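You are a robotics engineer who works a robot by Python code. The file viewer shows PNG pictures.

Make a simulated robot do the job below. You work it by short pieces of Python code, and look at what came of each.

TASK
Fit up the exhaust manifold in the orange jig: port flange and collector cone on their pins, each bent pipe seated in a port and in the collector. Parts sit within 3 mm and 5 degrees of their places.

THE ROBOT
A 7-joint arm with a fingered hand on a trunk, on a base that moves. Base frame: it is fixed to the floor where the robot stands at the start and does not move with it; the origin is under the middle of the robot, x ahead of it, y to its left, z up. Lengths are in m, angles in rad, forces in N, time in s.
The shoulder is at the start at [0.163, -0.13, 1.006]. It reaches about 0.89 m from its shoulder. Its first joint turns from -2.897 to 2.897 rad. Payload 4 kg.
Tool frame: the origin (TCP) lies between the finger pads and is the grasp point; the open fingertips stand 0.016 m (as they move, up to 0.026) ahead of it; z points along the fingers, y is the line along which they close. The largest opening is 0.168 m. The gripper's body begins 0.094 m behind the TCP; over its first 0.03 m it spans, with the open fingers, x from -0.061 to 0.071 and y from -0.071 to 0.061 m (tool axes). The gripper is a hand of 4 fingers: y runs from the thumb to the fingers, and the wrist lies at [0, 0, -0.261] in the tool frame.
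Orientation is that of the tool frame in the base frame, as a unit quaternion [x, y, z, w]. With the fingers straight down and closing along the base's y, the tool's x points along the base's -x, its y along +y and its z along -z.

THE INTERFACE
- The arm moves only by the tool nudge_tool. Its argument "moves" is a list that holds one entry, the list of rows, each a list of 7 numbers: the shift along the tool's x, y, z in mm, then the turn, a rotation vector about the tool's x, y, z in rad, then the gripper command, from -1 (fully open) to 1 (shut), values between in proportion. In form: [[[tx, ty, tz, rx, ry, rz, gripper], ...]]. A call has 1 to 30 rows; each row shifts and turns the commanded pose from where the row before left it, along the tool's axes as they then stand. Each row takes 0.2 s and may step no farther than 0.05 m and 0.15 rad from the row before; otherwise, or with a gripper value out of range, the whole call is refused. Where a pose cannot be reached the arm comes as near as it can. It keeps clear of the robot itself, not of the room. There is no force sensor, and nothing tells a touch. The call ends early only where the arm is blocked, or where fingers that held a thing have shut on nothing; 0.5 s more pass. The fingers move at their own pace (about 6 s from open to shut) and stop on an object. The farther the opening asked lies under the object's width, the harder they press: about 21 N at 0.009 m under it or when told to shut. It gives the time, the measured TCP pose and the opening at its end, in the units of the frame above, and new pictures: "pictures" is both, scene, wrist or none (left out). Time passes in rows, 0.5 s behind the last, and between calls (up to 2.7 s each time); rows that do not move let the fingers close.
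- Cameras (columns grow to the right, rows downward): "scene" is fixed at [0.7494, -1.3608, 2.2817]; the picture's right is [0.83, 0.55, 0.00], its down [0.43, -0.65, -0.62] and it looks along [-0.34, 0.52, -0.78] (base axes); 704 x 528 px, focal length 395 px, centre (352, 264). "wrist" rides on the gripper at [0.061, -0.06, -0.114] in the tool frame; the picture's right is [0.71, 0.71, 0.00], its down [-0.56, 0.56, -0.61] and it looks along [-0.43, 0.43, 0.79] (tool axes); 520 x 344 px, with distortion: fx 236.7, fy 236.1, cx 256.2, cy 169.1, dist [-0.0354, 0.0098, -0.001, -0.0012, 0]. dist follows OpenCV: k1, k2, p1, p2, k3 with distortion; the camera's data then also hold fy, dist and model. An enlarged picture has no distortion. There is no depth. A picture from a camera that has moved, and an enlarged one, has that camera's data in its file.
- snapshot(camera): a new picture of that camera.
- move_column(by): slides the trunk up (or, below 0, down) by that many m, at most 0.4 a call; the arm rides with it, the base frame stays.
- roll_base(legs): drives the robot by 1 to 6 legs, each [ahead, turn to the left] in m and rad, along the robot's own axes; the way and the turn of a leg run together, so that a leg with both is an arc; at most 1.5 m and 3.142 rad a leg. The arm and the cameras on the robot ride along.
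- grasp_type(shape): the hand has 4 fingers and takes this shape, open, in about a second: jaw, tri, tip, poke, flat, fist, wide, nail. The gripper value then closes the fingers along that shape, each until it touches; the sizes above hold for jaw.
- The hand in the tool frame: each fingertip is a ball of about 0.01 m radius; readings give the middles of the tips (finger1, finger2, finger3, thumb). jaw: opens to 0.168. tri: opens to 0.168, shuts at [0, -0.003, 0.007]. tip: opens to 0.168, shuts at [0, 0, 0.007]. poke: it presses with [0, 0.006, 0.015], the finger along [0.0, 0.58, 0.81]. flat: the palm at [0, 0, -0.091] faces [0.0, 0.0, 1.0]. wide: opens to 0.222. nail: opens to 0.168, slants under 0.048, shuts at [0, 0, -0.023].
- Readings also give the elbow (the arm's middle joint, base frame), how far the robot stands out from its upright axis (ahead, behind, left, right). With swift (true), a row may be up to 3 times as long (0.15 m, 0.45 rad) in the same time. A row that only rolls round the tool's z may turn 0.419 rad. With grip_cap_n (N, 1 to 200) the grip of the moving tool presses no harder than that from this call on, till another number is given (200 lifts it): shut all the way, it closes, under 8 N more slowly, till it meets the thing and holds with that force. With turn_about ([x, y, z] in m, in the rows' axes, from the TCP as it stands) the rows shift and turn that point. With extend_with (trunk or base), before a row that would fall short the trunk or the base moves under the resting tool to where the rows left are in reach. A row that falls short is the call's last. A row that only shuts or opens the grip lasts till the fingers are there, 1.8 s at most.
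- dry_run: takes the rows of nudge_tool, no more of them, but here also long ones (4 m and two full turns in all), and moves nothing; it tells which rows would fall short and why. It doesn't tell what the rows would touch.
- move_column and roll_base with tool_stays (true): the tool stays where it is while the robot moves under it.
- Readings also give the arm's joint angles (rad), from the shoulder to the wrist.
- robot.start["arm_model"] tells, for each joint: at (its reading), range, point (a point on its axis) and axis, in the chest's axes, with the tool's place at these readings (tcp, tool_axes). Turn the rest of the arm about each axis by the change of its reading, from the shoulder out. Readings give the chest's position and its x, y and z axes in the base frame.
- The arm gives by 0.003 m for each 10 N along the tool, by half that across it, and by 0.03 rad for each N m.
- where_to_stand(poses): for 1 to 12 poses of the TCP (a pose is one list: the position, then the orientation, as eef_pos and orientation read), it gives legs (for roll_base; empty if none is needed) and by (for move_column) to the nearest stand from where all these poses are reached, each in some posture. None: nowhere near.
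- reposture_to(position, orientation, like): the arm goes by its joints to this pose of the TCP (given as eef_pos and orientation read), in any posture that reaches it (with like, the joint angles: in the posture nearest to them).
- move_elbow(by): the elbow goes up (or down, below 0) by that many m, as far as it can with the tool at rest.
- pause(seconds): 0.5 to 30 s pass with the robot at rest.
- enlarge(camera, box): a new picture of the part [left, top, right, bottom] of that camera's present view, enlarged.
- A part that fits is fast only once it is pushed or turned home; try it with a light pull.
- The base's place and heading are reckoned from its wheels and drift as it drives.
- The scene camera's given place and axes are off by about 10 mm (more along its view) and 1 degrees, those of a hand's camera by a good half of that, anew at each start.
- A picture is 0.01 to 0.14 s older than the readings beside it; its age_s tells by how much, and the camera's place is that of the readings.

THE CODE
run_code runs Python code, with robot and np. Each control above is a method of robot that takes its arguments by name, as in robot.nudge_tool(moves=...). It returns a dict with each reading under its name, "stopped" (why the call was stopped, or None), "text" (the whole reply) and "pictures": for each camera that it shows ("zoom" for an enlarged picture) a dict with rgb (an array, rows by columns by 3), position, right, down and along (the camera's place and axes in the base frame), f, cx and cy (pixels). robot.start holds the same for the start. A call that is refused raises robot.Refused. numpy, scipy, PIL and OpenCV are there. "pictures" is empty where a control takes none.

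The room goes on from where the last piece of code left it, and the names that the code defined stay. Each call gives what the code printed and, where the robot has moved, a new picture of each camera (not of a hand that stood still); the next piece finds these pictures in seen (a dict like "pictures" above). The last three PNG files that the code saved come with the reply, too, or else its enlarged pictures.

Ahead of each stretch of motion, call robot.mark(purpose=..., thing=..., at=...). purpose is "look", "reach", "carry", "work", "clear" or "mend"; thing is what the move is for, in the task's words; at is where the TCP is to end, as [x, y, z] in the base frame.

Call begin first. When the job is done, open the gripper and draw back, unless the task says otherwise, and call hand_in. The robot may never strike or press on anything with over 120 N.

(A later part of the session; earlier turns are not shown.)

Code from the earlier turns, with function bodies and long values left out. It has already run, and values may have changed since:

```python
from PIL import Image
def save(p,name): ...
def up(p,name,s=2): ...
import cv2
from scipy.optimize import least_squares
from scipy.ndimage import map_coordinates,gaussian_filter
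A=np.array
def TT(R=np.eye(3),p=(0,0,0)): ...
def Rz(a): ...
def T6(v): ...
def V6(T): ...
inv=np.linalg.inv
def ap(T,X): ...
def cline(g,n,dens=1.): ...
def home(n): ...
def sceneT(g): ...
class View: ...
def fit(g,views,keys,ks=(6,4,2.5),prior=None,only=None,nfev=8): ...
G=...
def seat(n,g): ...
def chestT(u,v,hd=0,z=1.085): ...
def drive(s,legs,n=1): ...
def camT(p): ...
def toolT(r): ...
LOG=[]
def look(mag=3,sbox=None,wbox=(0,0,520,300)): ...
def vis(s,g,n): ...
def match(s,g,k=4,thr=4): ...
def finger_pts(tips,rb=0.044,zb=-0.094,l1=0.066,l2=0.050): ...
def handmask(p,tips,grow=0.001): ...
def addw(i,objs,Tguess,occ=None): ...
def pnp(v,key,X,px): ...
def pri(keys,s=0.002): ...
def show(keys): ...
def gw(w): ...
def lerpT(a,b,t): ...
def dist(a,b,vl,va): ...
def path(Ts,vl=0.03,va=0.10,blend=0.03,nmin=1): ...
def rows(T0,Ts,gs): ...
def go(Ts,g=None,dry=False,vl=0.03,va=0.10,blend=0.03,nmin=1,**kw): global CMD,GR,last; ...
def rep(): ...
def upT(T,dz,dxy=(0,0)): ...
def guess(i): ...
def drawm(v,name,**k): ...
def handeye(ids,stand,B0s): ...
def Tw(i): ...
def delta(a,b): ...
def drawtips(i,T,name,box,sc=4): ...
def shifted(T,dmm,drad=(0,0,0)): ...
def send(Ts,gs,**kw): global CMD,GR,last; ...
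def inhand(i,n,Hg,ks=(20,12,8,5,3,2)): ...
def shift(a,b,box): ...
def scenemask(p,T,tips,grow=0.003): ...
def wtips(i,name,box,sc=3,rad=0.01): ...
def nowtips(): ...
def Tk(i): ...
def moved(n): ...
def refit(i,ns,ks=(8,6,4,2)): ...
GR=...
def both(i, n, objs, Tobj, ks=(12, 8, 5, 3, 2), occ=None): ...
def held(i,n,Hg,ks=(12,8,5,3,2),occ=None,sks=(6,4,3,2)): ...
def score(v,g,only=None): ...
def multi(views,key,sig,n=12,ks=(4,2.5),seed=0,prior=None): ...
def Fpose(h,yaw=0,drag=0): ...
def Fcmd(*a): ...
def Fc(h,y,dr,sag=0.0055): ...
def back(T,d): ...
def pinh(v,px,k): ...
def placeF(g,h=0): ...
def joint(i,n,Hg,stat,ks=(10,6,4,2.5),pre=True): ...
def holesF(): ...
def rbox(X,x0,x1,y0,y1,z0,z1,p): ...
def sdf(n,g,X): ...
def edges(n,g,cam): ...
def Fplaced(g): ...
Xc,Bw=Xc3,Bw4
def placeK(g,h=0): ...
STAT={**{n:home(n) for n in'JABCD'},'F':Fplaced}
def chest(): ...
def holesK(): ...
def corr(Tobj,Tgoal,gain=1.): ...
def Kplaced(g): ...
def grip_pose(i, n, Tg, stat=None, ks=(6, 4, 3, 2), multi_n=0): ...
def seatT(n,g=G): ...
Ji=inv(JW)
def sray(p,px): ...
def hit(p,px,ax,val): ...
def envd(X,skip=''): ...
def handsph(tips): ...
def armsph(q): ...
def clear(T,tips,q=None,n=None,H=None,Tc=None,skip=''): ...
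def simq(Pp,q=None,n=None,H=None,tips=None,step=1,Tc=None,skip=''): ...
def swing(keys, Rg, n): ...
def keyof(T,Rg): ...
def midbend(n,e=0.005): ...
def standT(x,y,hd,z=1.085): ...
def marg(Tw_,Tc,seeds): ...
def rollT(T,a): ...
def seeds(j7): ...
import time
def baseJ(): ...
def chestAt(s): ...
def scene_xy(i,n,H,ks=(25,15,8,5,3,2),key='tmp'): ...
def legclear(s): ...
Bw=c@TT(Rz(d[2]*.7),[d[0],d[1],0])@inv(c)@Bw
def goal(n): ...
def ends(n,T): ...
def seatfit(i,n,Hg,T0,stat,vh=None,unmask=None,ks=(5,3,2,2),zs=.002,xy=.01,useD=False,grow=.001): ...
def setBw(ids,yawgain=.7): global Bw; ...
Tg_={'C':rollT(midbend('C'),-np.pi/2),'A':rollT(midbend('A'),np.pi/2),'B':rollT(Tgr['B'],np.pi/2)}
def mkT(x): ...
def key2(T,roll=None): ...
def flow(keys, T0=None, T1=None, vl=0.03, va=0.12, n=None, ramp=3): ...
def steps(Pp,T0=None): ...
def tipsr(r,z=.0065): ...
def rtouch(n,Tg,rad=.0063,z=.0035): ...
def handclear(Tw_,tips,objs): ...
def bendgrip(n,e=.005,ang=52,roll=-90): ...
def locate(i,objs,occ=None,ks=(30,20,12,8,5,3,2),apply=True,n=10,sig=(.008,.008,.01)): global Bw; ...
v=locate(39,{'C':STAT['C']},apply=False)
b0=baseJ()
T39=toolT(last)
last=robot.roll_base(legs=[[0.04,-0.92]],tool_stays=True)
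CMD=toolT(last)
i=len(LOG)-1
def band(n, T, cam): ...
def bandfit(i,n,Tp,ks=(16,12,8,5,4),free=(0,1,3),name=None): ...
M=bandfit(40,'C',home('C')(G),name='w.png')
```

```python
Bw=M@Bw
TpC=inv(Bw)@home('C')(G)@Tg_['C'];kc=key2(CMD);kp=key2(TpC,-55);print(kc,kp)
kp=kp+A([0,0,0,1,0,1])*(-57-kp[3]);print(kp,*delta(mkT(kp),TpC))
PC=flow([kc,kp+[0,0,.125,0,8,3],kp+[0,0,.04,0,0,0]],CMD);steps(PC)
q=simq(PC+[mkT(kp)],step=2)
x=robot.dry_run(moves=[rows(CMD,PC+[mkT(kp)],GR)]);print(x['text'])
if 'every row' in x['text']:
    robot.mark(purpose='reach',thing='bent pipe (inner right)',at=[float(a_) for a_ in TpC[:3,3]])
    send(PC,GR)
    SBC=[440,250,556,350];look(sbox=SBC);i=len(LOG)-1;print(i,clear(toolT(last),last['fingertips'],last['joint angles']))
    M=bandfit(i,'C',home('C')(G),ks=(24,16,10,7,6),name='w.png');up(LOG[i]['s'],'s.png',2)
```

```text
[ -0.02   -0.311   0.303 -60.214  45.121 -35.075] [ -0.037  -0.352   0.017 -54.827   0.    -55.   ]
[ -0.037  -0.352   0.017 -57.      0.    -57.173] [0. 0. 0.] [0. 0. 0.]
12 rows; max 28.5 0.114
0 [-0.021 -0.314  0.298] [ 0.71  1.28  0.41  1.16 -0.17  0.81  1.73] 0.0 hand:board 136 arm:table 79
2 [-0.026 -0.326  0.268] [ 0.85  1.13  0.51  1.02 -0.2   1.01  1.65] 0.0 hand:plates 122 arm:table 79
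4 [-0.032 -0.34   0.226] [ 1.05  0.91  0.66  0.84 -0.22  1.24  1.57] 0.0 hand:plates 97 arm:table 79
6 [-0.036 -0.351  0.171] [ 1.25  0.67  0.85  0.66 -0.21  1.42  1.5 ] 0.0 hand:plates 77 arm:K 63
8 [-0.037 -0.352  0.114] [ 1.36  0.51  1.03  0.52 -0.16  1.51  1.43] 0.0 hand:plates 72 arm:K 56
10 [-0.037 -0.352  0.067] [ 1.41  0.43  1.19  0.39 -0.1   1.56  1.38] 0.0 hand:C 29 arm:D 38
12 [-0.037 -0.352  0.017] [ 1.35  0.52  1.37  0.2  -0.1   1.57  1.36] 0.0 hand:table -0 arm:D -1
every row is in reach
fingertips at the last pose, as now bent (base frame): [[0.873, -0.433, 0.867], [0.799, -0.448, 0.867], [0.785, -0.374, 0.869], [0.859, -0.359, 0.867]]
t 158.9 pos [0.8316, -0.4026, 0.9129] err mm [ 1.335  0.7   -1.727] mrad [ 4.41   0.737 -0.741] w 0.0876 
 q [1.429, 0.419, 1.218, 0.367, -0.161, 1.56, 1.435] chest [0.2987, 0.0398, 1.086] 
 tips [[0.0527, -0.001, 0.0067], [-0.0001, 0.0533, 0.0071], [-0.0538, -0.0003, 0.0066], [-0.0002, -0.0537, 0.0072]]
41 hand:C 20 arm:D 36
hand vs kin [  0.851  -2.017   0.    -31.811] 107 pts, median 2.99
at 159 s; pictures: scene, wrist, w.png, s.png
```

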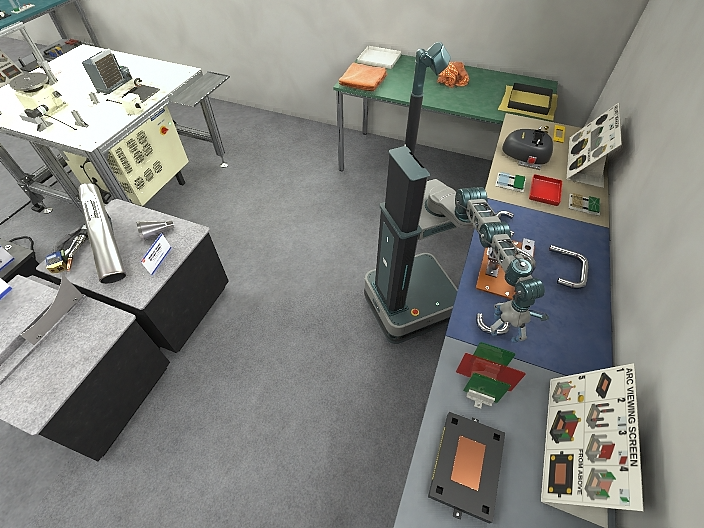

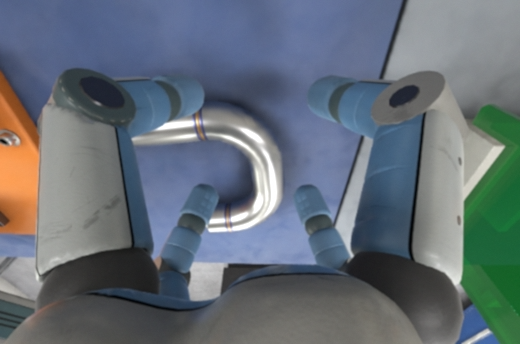

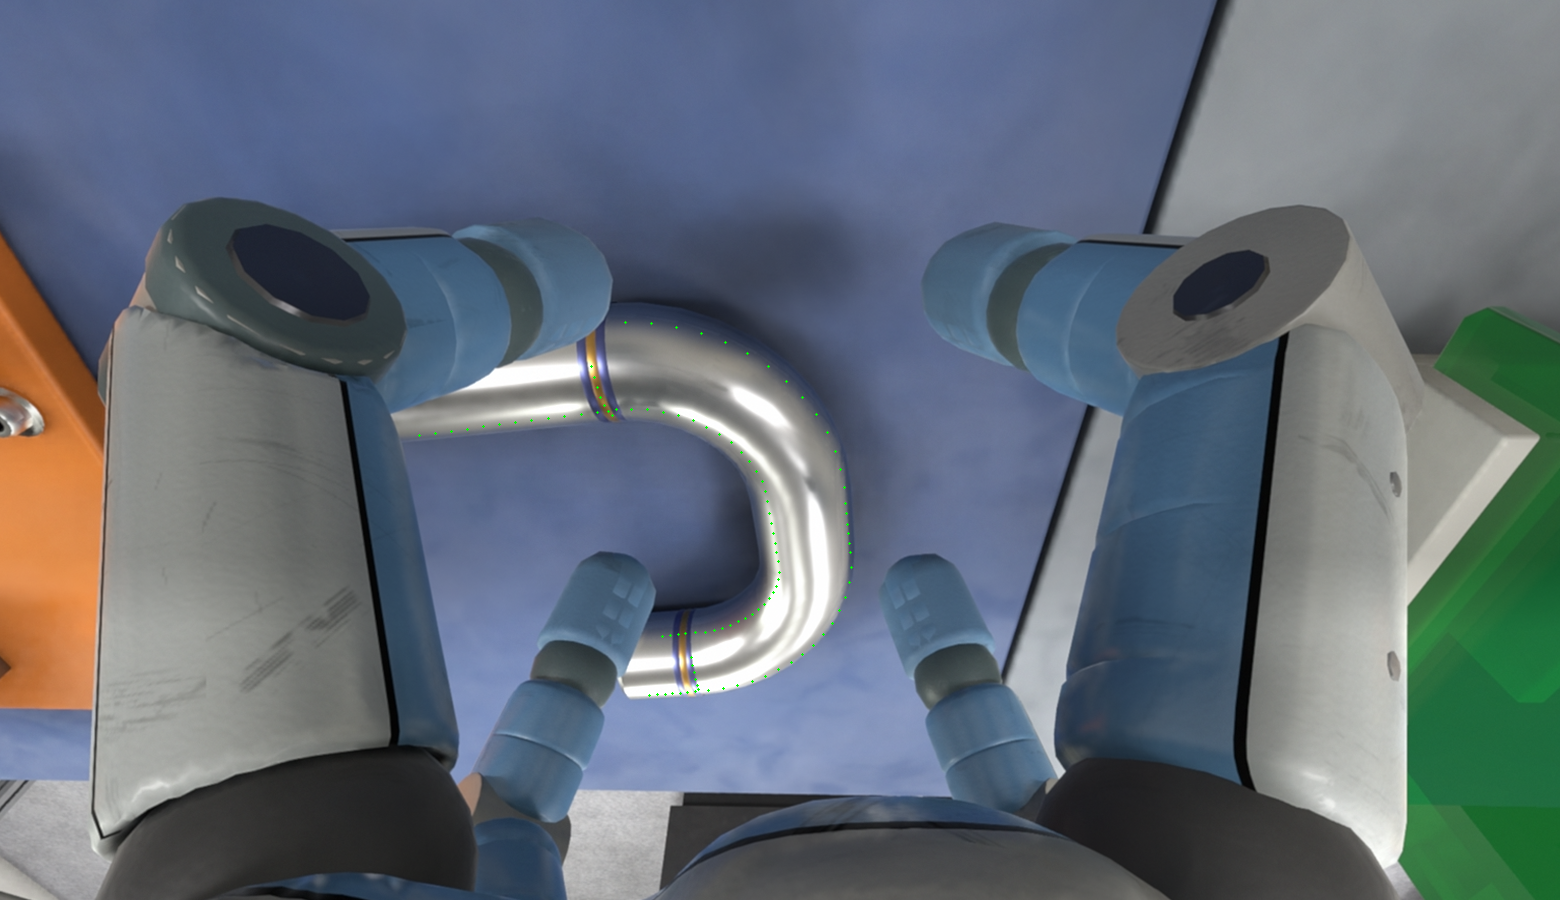

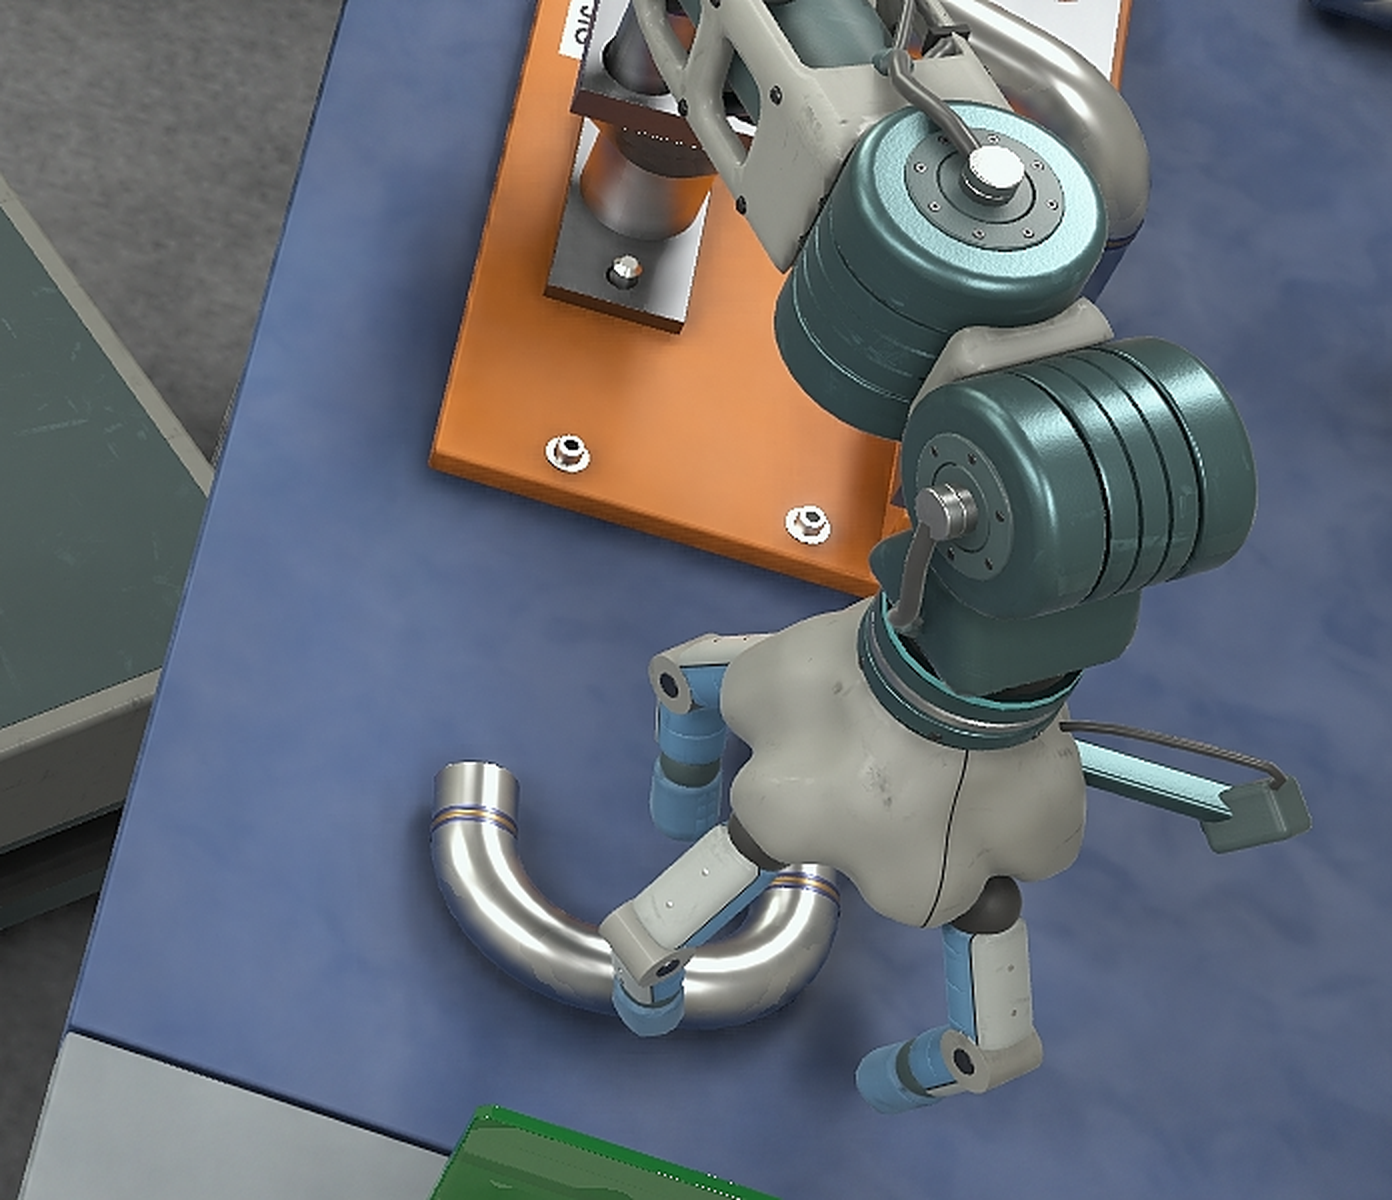

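```python
print(last['elbow'])
last=robot.move_elbow(by=0.035);print(last['text']);print(*delta(CMD,toolT(last)));CMDo=CMD.copy()
look(sbox=SBC);i=len(LOG)-1;print(i,clear(toolT(last),last['fingertips'],last['joint angles']))
x=robot.dry_run(moves=[[[0,0,0,0,0,0,GR]]]);tp=A(x['fingertips at the last pose, as now bent (base frame)']);print((tp-ap(CMDo,A(last['fingertips']))).mean(0)*1000,(tp-ap(toolT(last),A(last['fingertips']))).mean(0)*1000)
def handfit(i,objs,occ=None,n=10,ks=(8,5,3)):
    v=addw(i,objs,guess(i),occ=occ);kw=f'w{i}';pw=lambda h:(lambda e:np.r_[e[:3]/0.003,e[3:]/[.003,.003,.008]])(V6(Xc@T6(h[kw])@inv(Xc)))
    multi([v],kw,A([.002,.002,.002,.003,.003,.003]),n=n,ks=ks,prior=pw);fit(G,[v],[kw],ks=(3,2),prior=pw);print(v.stat(G),'hand vs kin',*delta(Tk(i),Tw(i)));return v
v=handfit(i,{'C':STAT['C'],'J':STAT['J']});drawm(v,'w.png',sc=1)
print('to goal',*delta(Tw(i),home('C')(G)@Tg_['C']))
```

```text
[0.6431, -0.1903, 1.1424]
t: 161.1
eef_pos: [0.8314, -0.4019, 0.9129]
orientation: [0.956, -0.294, -0.001, -0.002]
width: 0.0875
shape: jaw
fingertips: [[0.0527, -0.001, 0.0067], [-0.0001, 0.0533, 0.0071], [-0.0538, -0.0003, 0.0066], [-0.0002, -0.0537, 0.0072]]
joint angles: [1.925, -0.243, 1.096, 0.595, -0.033, 1.452, 1.473]
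elbow: [0.6138, -0.2145, 1.1752]
trunk travel left (down, up): [-0.569, 0.021]
robot x, y, heading: [0.2987, 0.0433, 0.956]
stands out: [0.262, 0.264, 0.267, 0.781]
chest position: [0.2986, 0.0401, 1.086]
chest axes: [[0.5776, 0.8163, -0.0001], [-0.8163, 0.5776, 0.0001], [0.0002, 0.0, 1.0]]
[ 1.135  1.4   -1.727] [ 4.41   0.737 -0.741]
42 hand:C 19 arm:table 81
[-1.214 -0.749 -0.227] [-2.344 -2.179  1.497]
w42 score 37.4 change [ 2.79  -0.07  -3.287  4.05  -4.242  3.3  ]
{'C': (73, 0.47), 'J': (16, 0.55)} hand vs kin [ 2.962 -1.668  2.13 ] [ 2.737 -3.719 -5.575]
to goal [ -1.875   0.201 -38.739] [-5.225  3.765  6.852]
at 161 s; pictures: scene, wrist, w.png
```

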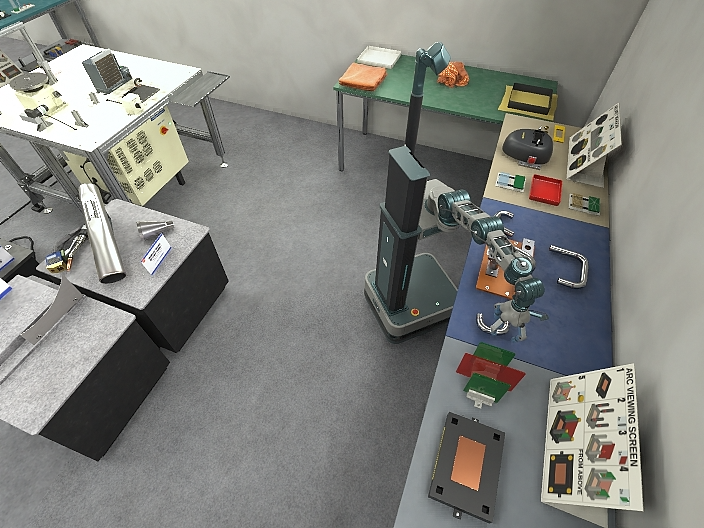

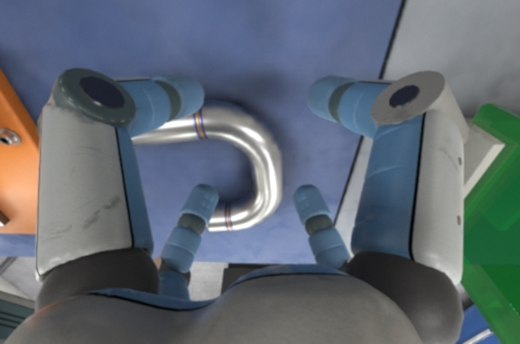

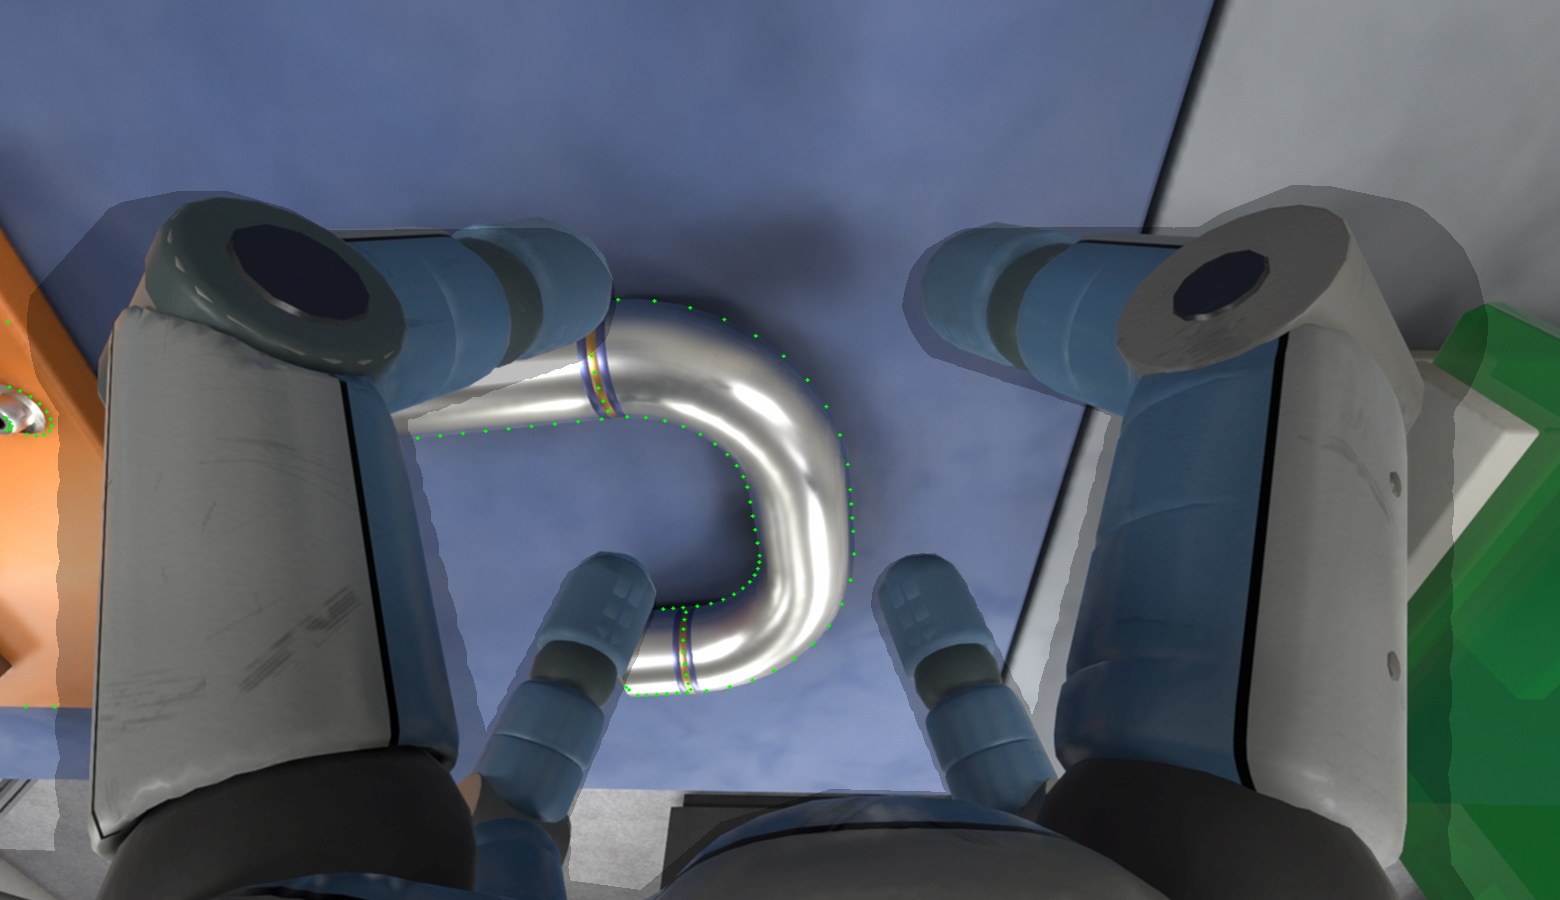

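```python
Tn_=shifted(CMD,[-1.9,0.2,-37.8],[-4,2,5])
Pp=path([CMD,shifted(CMD,[-1.9,.2,-10],[-4,2,5]),Tn_],vl=.011,blend=.005);simq(Pp,step=2)
send(Pp+[Tn_,Tn_],[GR]*(len(Pp)+1)+[1.])
look(sbox=SBC);i=len(LOG)-1;print(i,clear(toolT(last),last['fingertips'],last['joint angles']))
Bw=TT(p=[.002,-.001,0])@Bw
HC,TC,v,s=grip_pose(i,'C',home('C')(G),multi_n=8);print(np.round(inv(HC),4),*delta(home('C')(G),TC));drawm(v,'w.png',sc=1);drawm(s,'s.png',sc=2)
```

```text
0 [-0.038 -0.352  0.054] [ 1.94 -0.27  1.09  0.62  0.01  1.43  1.44] 0.0 hand:C 19 arm:table 81
2 [-0.039 -0.352  0.039] [ 1.96 -0.3   1.09  0.67  0.02  1.38  1.43] 0.0 hand:C 8 arm:table 81
4 [-0.039 -0.352  0.023] [ 1.97 -0.31  1.11  0.69  0.02  1.34  1.44] 0.0 hand:C 3 arm:table 81
5 [-0.039 -0.352  0.02 ] [ 1.98 -0.32  1.11  0.69  0.02  1.33  1.44] 0.0 hand:table 2 arm:table 81
t 166.0 pos [0.8262, -0.4035, 0.8788] err mm [-2.165 -0.4    1.973] mrad [3.839 4.332 0.567] w 0.0491 
 q [1.958, -0.293, 1.112, 0.688, 0.024, 1.347, 1.426] chest [0.2986, 0.0399, 1.086] 
 tips [[0.0085, 0.0, 0.0025], [-0.0001, 0.0274, 0.0023], [-0.0309, -0.0001, 0.0083], [0.0002, -0.0339, 0.0021]]
43 hand:C -13 arm:table 81
fit {'J': (27, 0.17), 'C': (18, 0.33)} {'C': (27, 0.83)} sd [0.62 0.79 0.74 5.43 8.04 4.97] 
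 hand vs kin [-1.404  2.117 -0.415] [-2.184 -3.214  1.344]
[[ 0.608 -0.792 -0.051 -0.014]
 [-0.077  0.004 -0.997  0.   ]
 [ 0.79   0.61  -0.058  0.115]
 [ 0.     0.     0.     1.   ]] [-3.088  0.722 -0.69 ] [-42.031 -60.919  17.085]
at 166 s; pictures: scene, wrist, w.png, s.png
```

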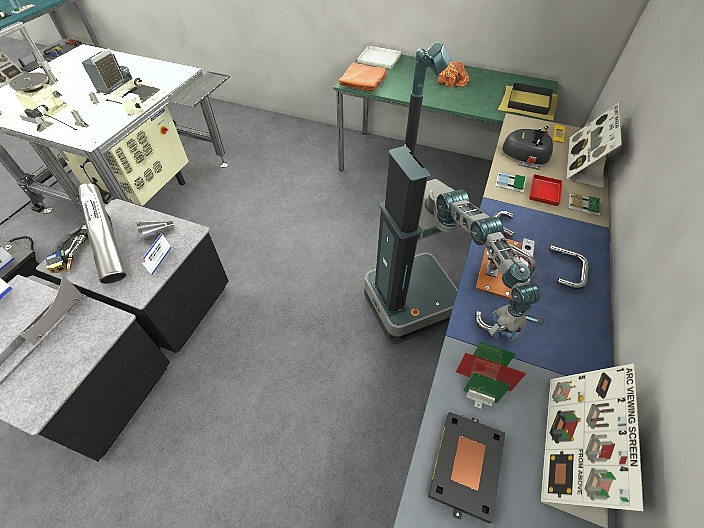

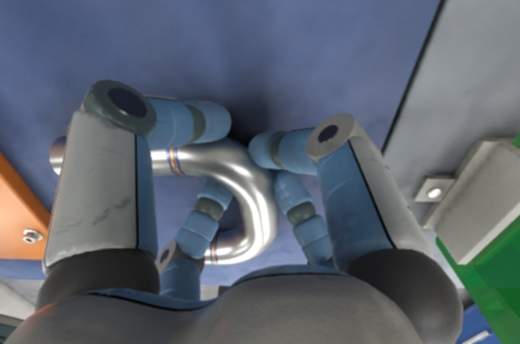

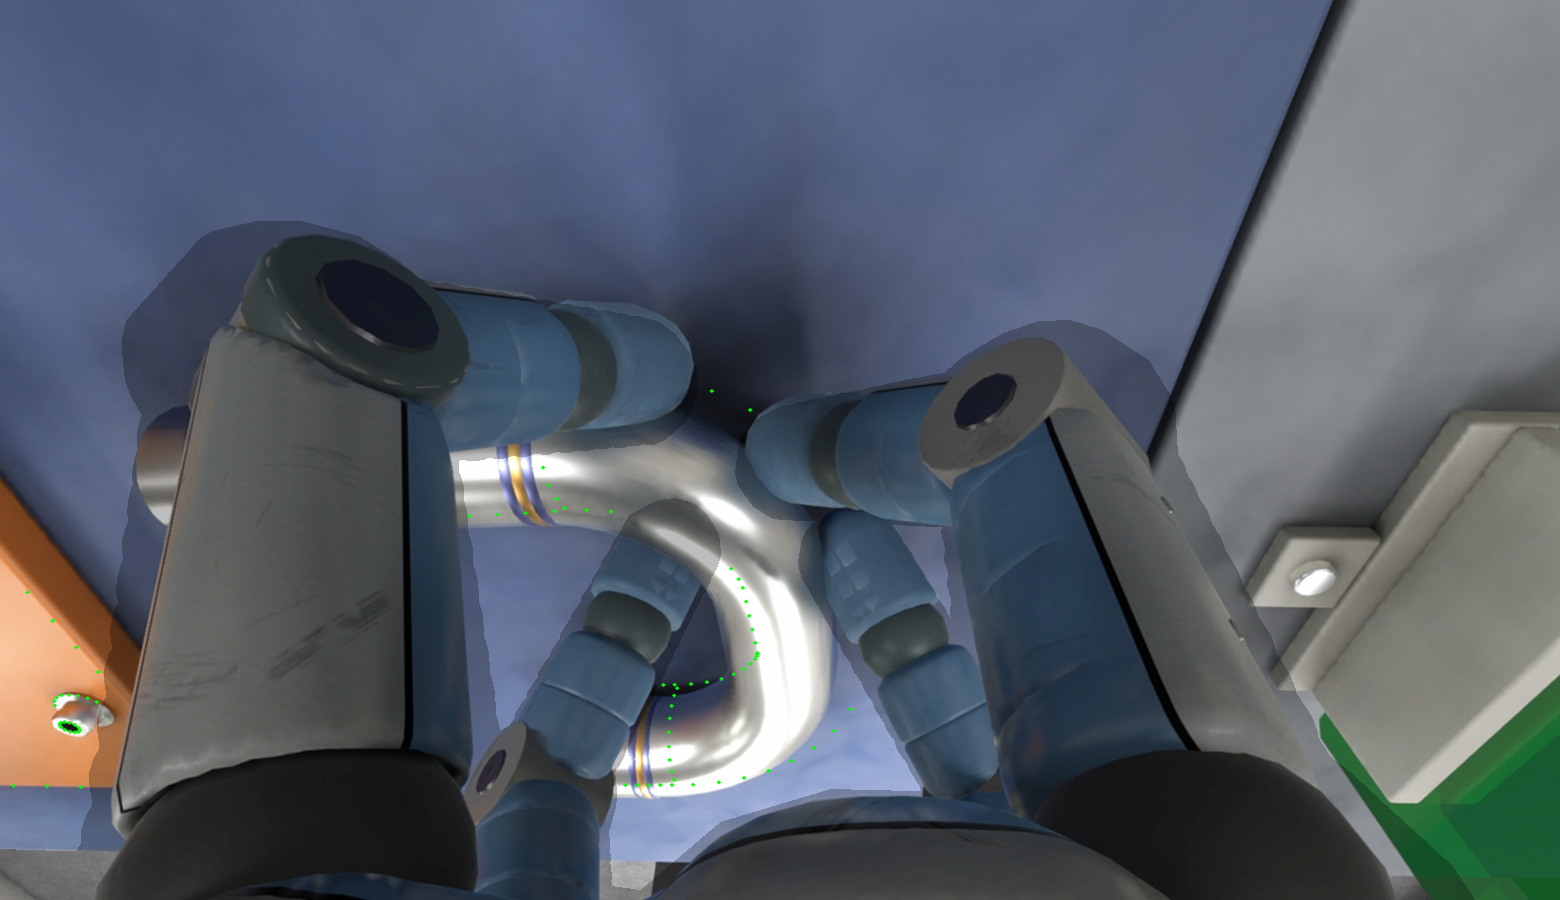

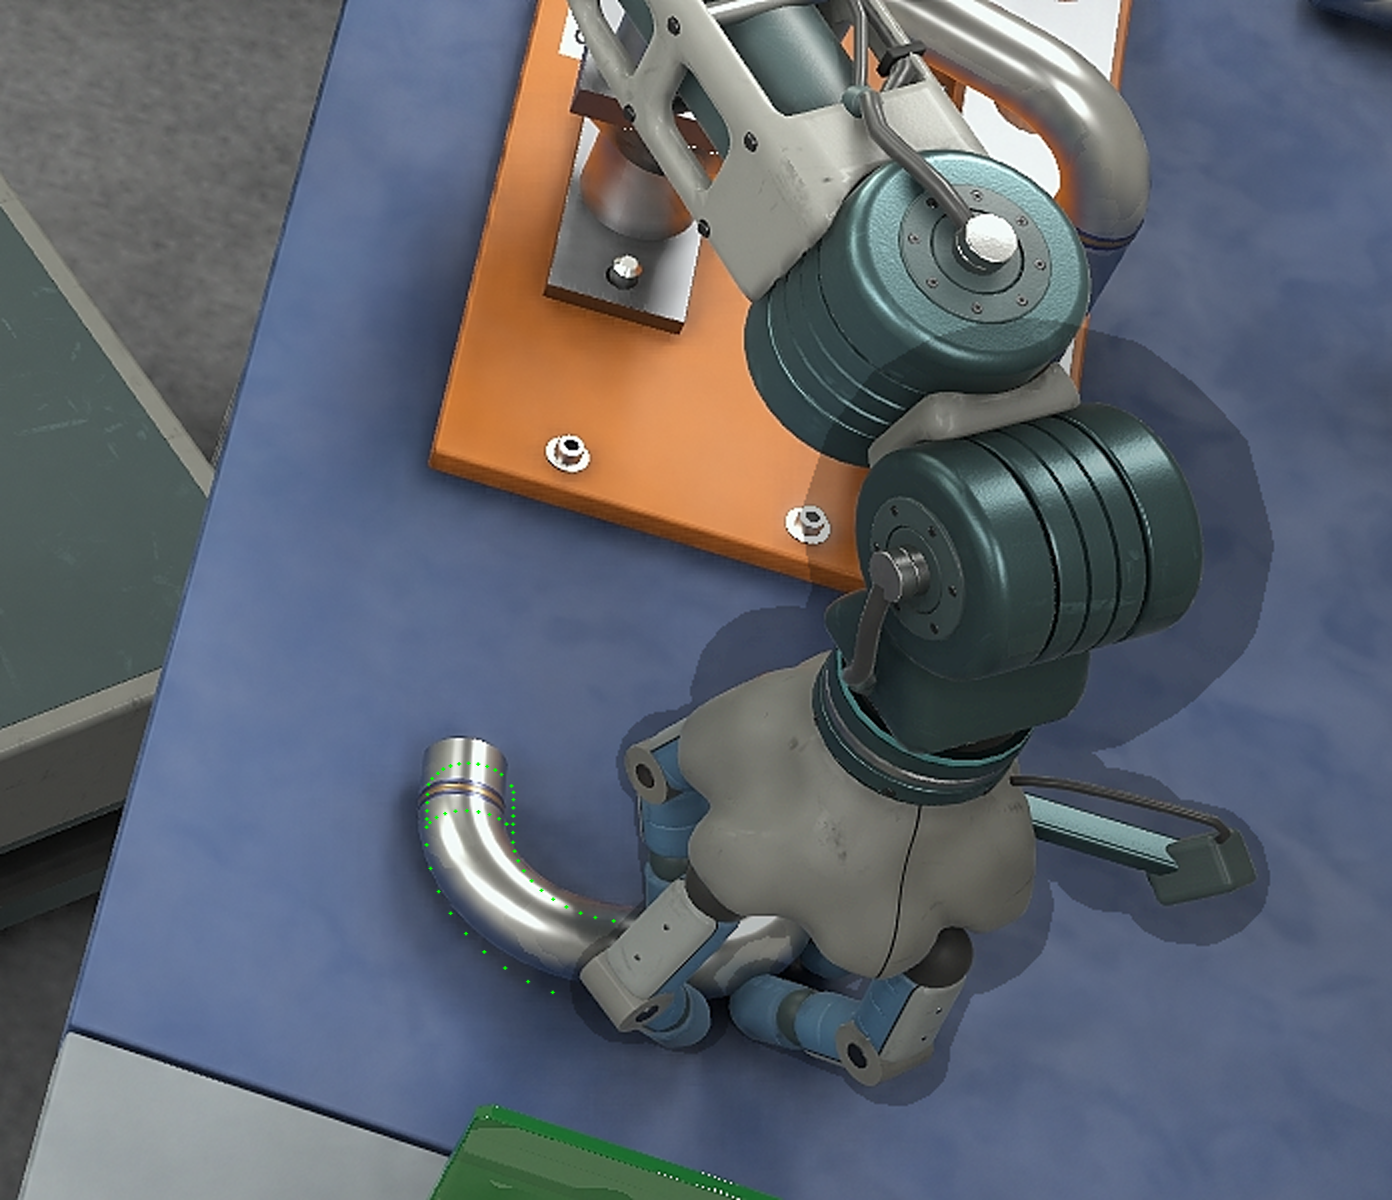

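```python
def pipefit(i,n,Hg,Th,sig=(.003,.003,.003,.04,.03,.04),N=16,ks=(10,6,4),stat=None,seed=1,vh=None):
    # in-hand pose from both cameras with the hand's pose given; starts are spread about the grip point
    d=LOG[i];kh=f'h{i}';G[kh]=np.zeros(6);G['tmp2']=np.zeros(3);Hf=lambda g:T6(g[kh])@Hg;fo=lambda g:TT(p=g['tmp2'])@Th@Hf(g)
    v=View(d['w'],lambda g:Xc,{n:Hf},handmask(d['w'],d['r']['fingertips']))
    s=View(d['s'],sceneT,{n:fo},scenemask(d['s'],Th,d['r']['fingertips']),occ={k:f for k,f in STAT.items() if k!=n},sig=.3)
    pw=lambda g:np.r_[g[kh][:3]/.01,g[kh][3:]/.1,g['tmp2']/.001];rs=np.random.RandomState(seed);res=[]
    for j in range(N):
        g=dict(G);g[kh]=rs.randn(6)*sig*(j>0)
        if j>=N*2//3: g[kh]=max(res,key=lambda a:a[0])[1]+rs.randn(6)*sig/3
        fit(g,[v,s],[kh],ks=ks,prior=pw,nfev=4);fit(g,[v,s],[kh,'tmp2'],ks=(3,),prior=pw,nfev=4);res.append((score(s,g)+score(v,g),g[kh],g['tmp2']))
    res.sort(key=lambda a:-a[0]);[print(round(a[0],1),a[1]*1000,a[2]*1000) for a in res[:4]]
    G[kh],G['tmp2']=res[0][1:];sd=fit(G,[v,s],[kh,'tmp2'],ks=(3,2),prior=pw);print(v.stat(G),s.stat(G),G[kh]*1000,sd[kh],G['tmp2']*1000)
    return Hf(G),fo(G),v,s
HC0=inv(Tg_['C']);t0=time.time()
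HC,TC,v,s=pipefit(43,'C',TT(p=[-.007,0,-.002])@HC0,Tw(43));print(time.time()-t0)
print(V6(HC@inv(HC0))*1000,(ap(Ji@TC,A([[0,0,0],[-.012,0,.108],[-.094,0,.108],[-.106,0,.056]]))*1000).round(1));drawm(v,'w.png',sc=1);drawm(s,'s.png',sc=2)
```

```text
62.7 [-0.29  -1.374 -1.204 -0.569 55.6   20.58 ] [ 0.297 -0.764 -0.179]
62.7 [-0.295 -1.377 -1.19  -0.588 55.475 20.517] [ 0.301 -0.763 -0.178]
59.1 [-0.413 -1.031 -0.855 -0.811 53.849 22.461] [ 0.562 -0.569 -0.134]
59.1 [-0.417 -1.018 -0.854 -0.873 53.959 22.569] [ 0.569 -0.566 -0.133]
{'C': (47, 0.24)} {'C': (52, 0.25)} [-0.273 -1.404 -1.253 -0.525 55.797 20.518] [0.191 0.116 0.264 2.097 2.413 1.455] [ 0.299 -0.734 -0.303]
5.119899272918701
[-7.372 -1.549 -2.86  -0.525 55.797 20.518] [[ -43.1 -230.2   13.8]
 [ -42.7 -338.7   18.5]
 [-124.2 -348.1   16.3]
 [-142.  -297.9   13.6]]
at 166 s; pictures: w.png, s.png
```

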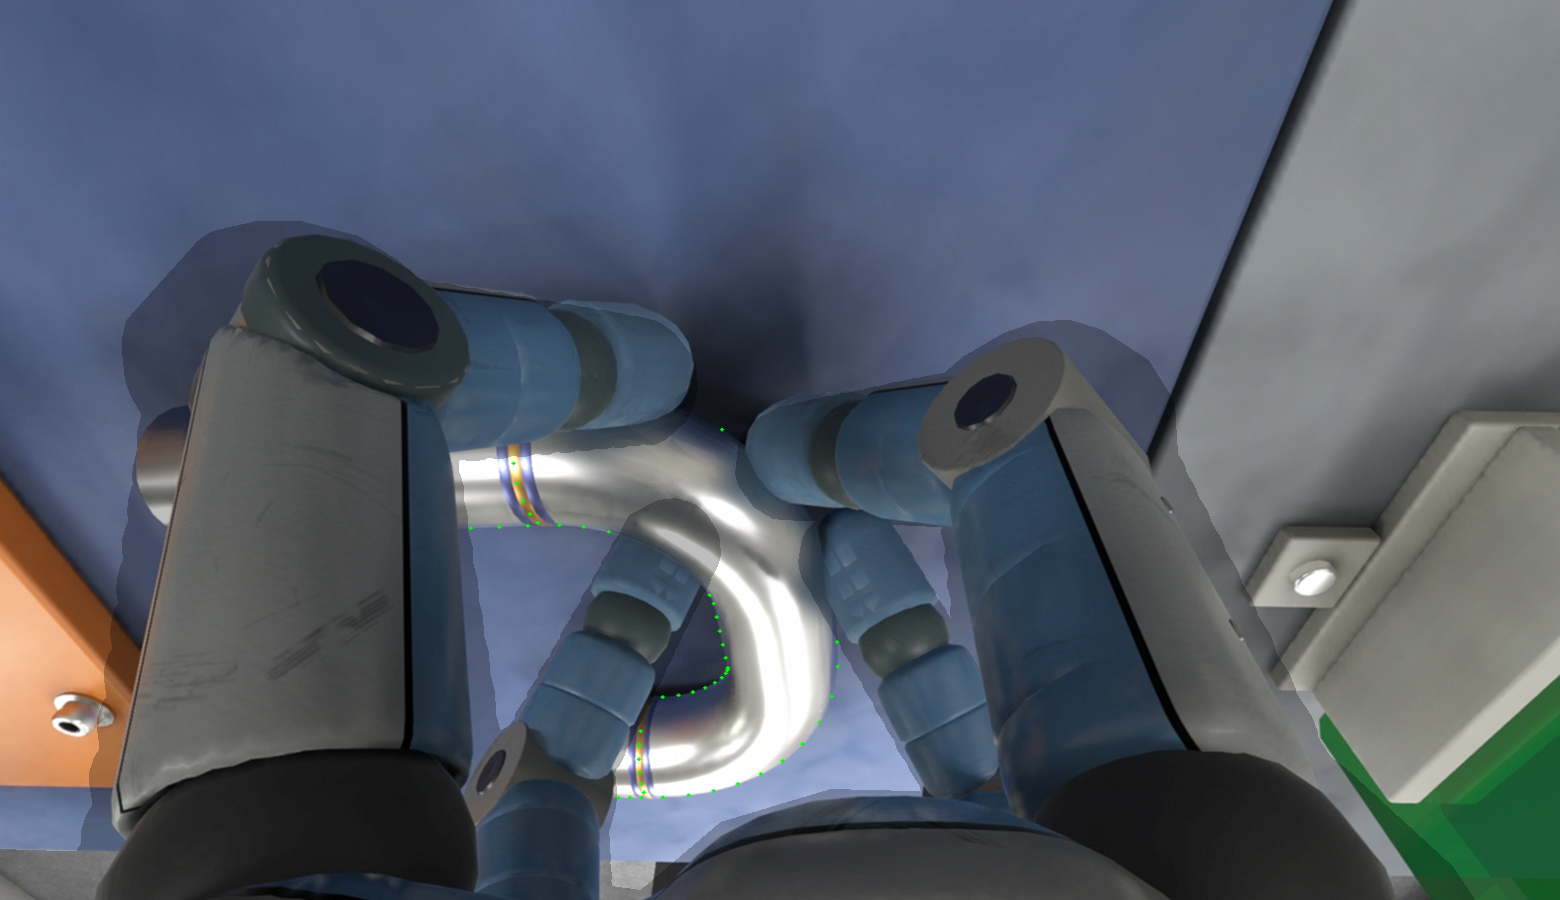

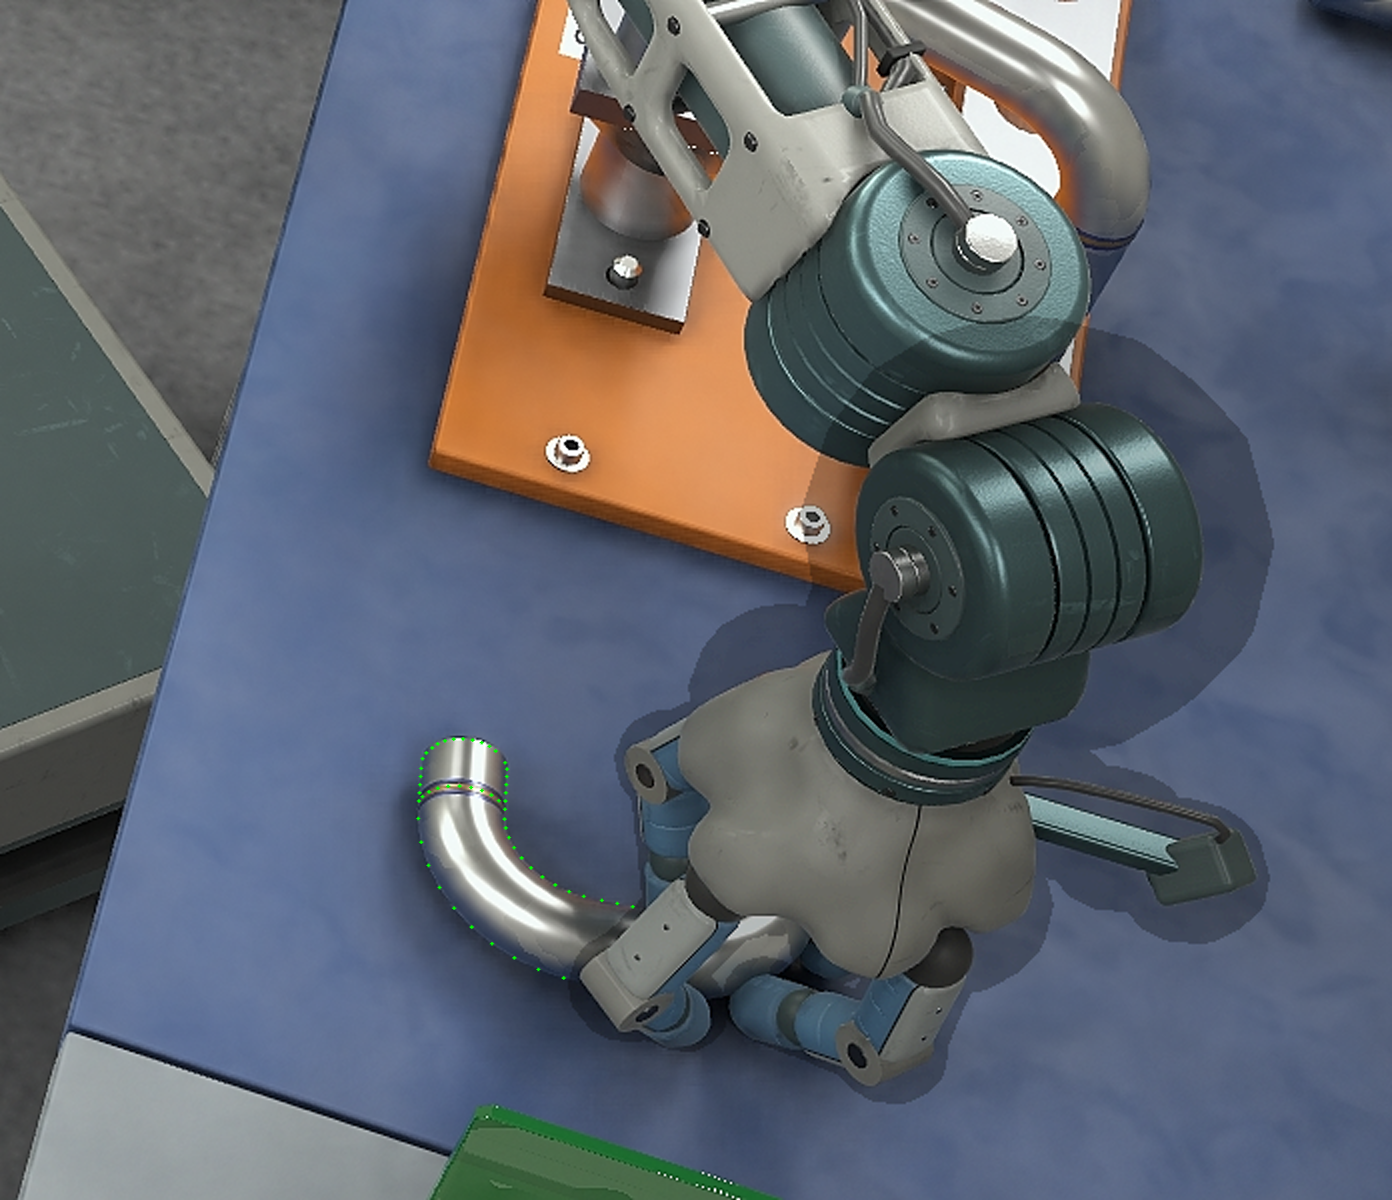

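```python
robot.mark(purpose='carry',thing='bent pipe (inner right)',at=[float(a_) for a_ in (inv(Bw)@goal('C')@inv(HC))[:3,3]])
Tprev=Tw(43)@inv(Tk(43));HC43=HC.copy()
go([upT(CMD,.025)],vl=.008)
look(sbox=SBC);i=len(LOG)-1;print(i)
HC,TC,v,s=pipefit(i,'C',HC43,Tprev@Tk(i),sig=(.002,.002,.002,.04,.08,.02))
print(V6(HC@inv(HC0))*1000,(ap(Ji@TC,A([[0,0,0],[-.012,0,.108],[-.094,0,.108],[-.106,0,.056]]))*1000).round(1));drawm(v,'w.png',sc=1);drawm(s,'s.png',sc=2)
```

```text
t 168.4 pos [0.8274, -0.4035, 0.9017] err mm [-0.965 -0.4   -0.127] mrad [0.763 1.093 2.49 ] w 0.0472 
 q [1.944, -0.274, 1.073, 0.675, 0.028, 1.393, 1.419] chest [0.2985, 0.0399, 1.086] 
 tips [[0.0077, -0.0004, 0.0024], [0.0004, 0.0255, 0.0024], [-0.0304, 0.0012, 0.0074], [-0.0002, -0.0307, 0.0024]]
44
51.0 [  0.089   0.217  -2.91   52.071 125.837  -7.741] [ 0.807 -0.453 -0.161]
50.9 [  0.159   0.239  -2.999  52.605 126.113  -7.106] [ 0.732 -0.462 -0.197]
50.7 [  0.178   0.2    -2.987  52.478 125.85   -7.511] [ 0.706 -0.465 -0.19 ]
50.6 [  0.118   0.364  -3.134  52.541 128.161  -5.162] [ 0.77  -0.517 -0.22 ]
{'C': (38, 0.54)} {'C': (52, 0.34)} [ -0.378   1.055  -3.592  46.432 140.335   8.383] [0.155 0.133 0.27  1.209 2.747 2.042] [ 1.21  -0.907 -0.517]
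[ -8.07   -0.448  -5.464  47.131 195.64   30.213] [[ -42.5 -230.3   33.4]
 [ -44.  -338.3   45.3]
 [-124.5 -347.7   32.5]
 [-141.2 -297.7   24. ]]
at 168 s; pictures: scene, wrist, w.png, s.png
```

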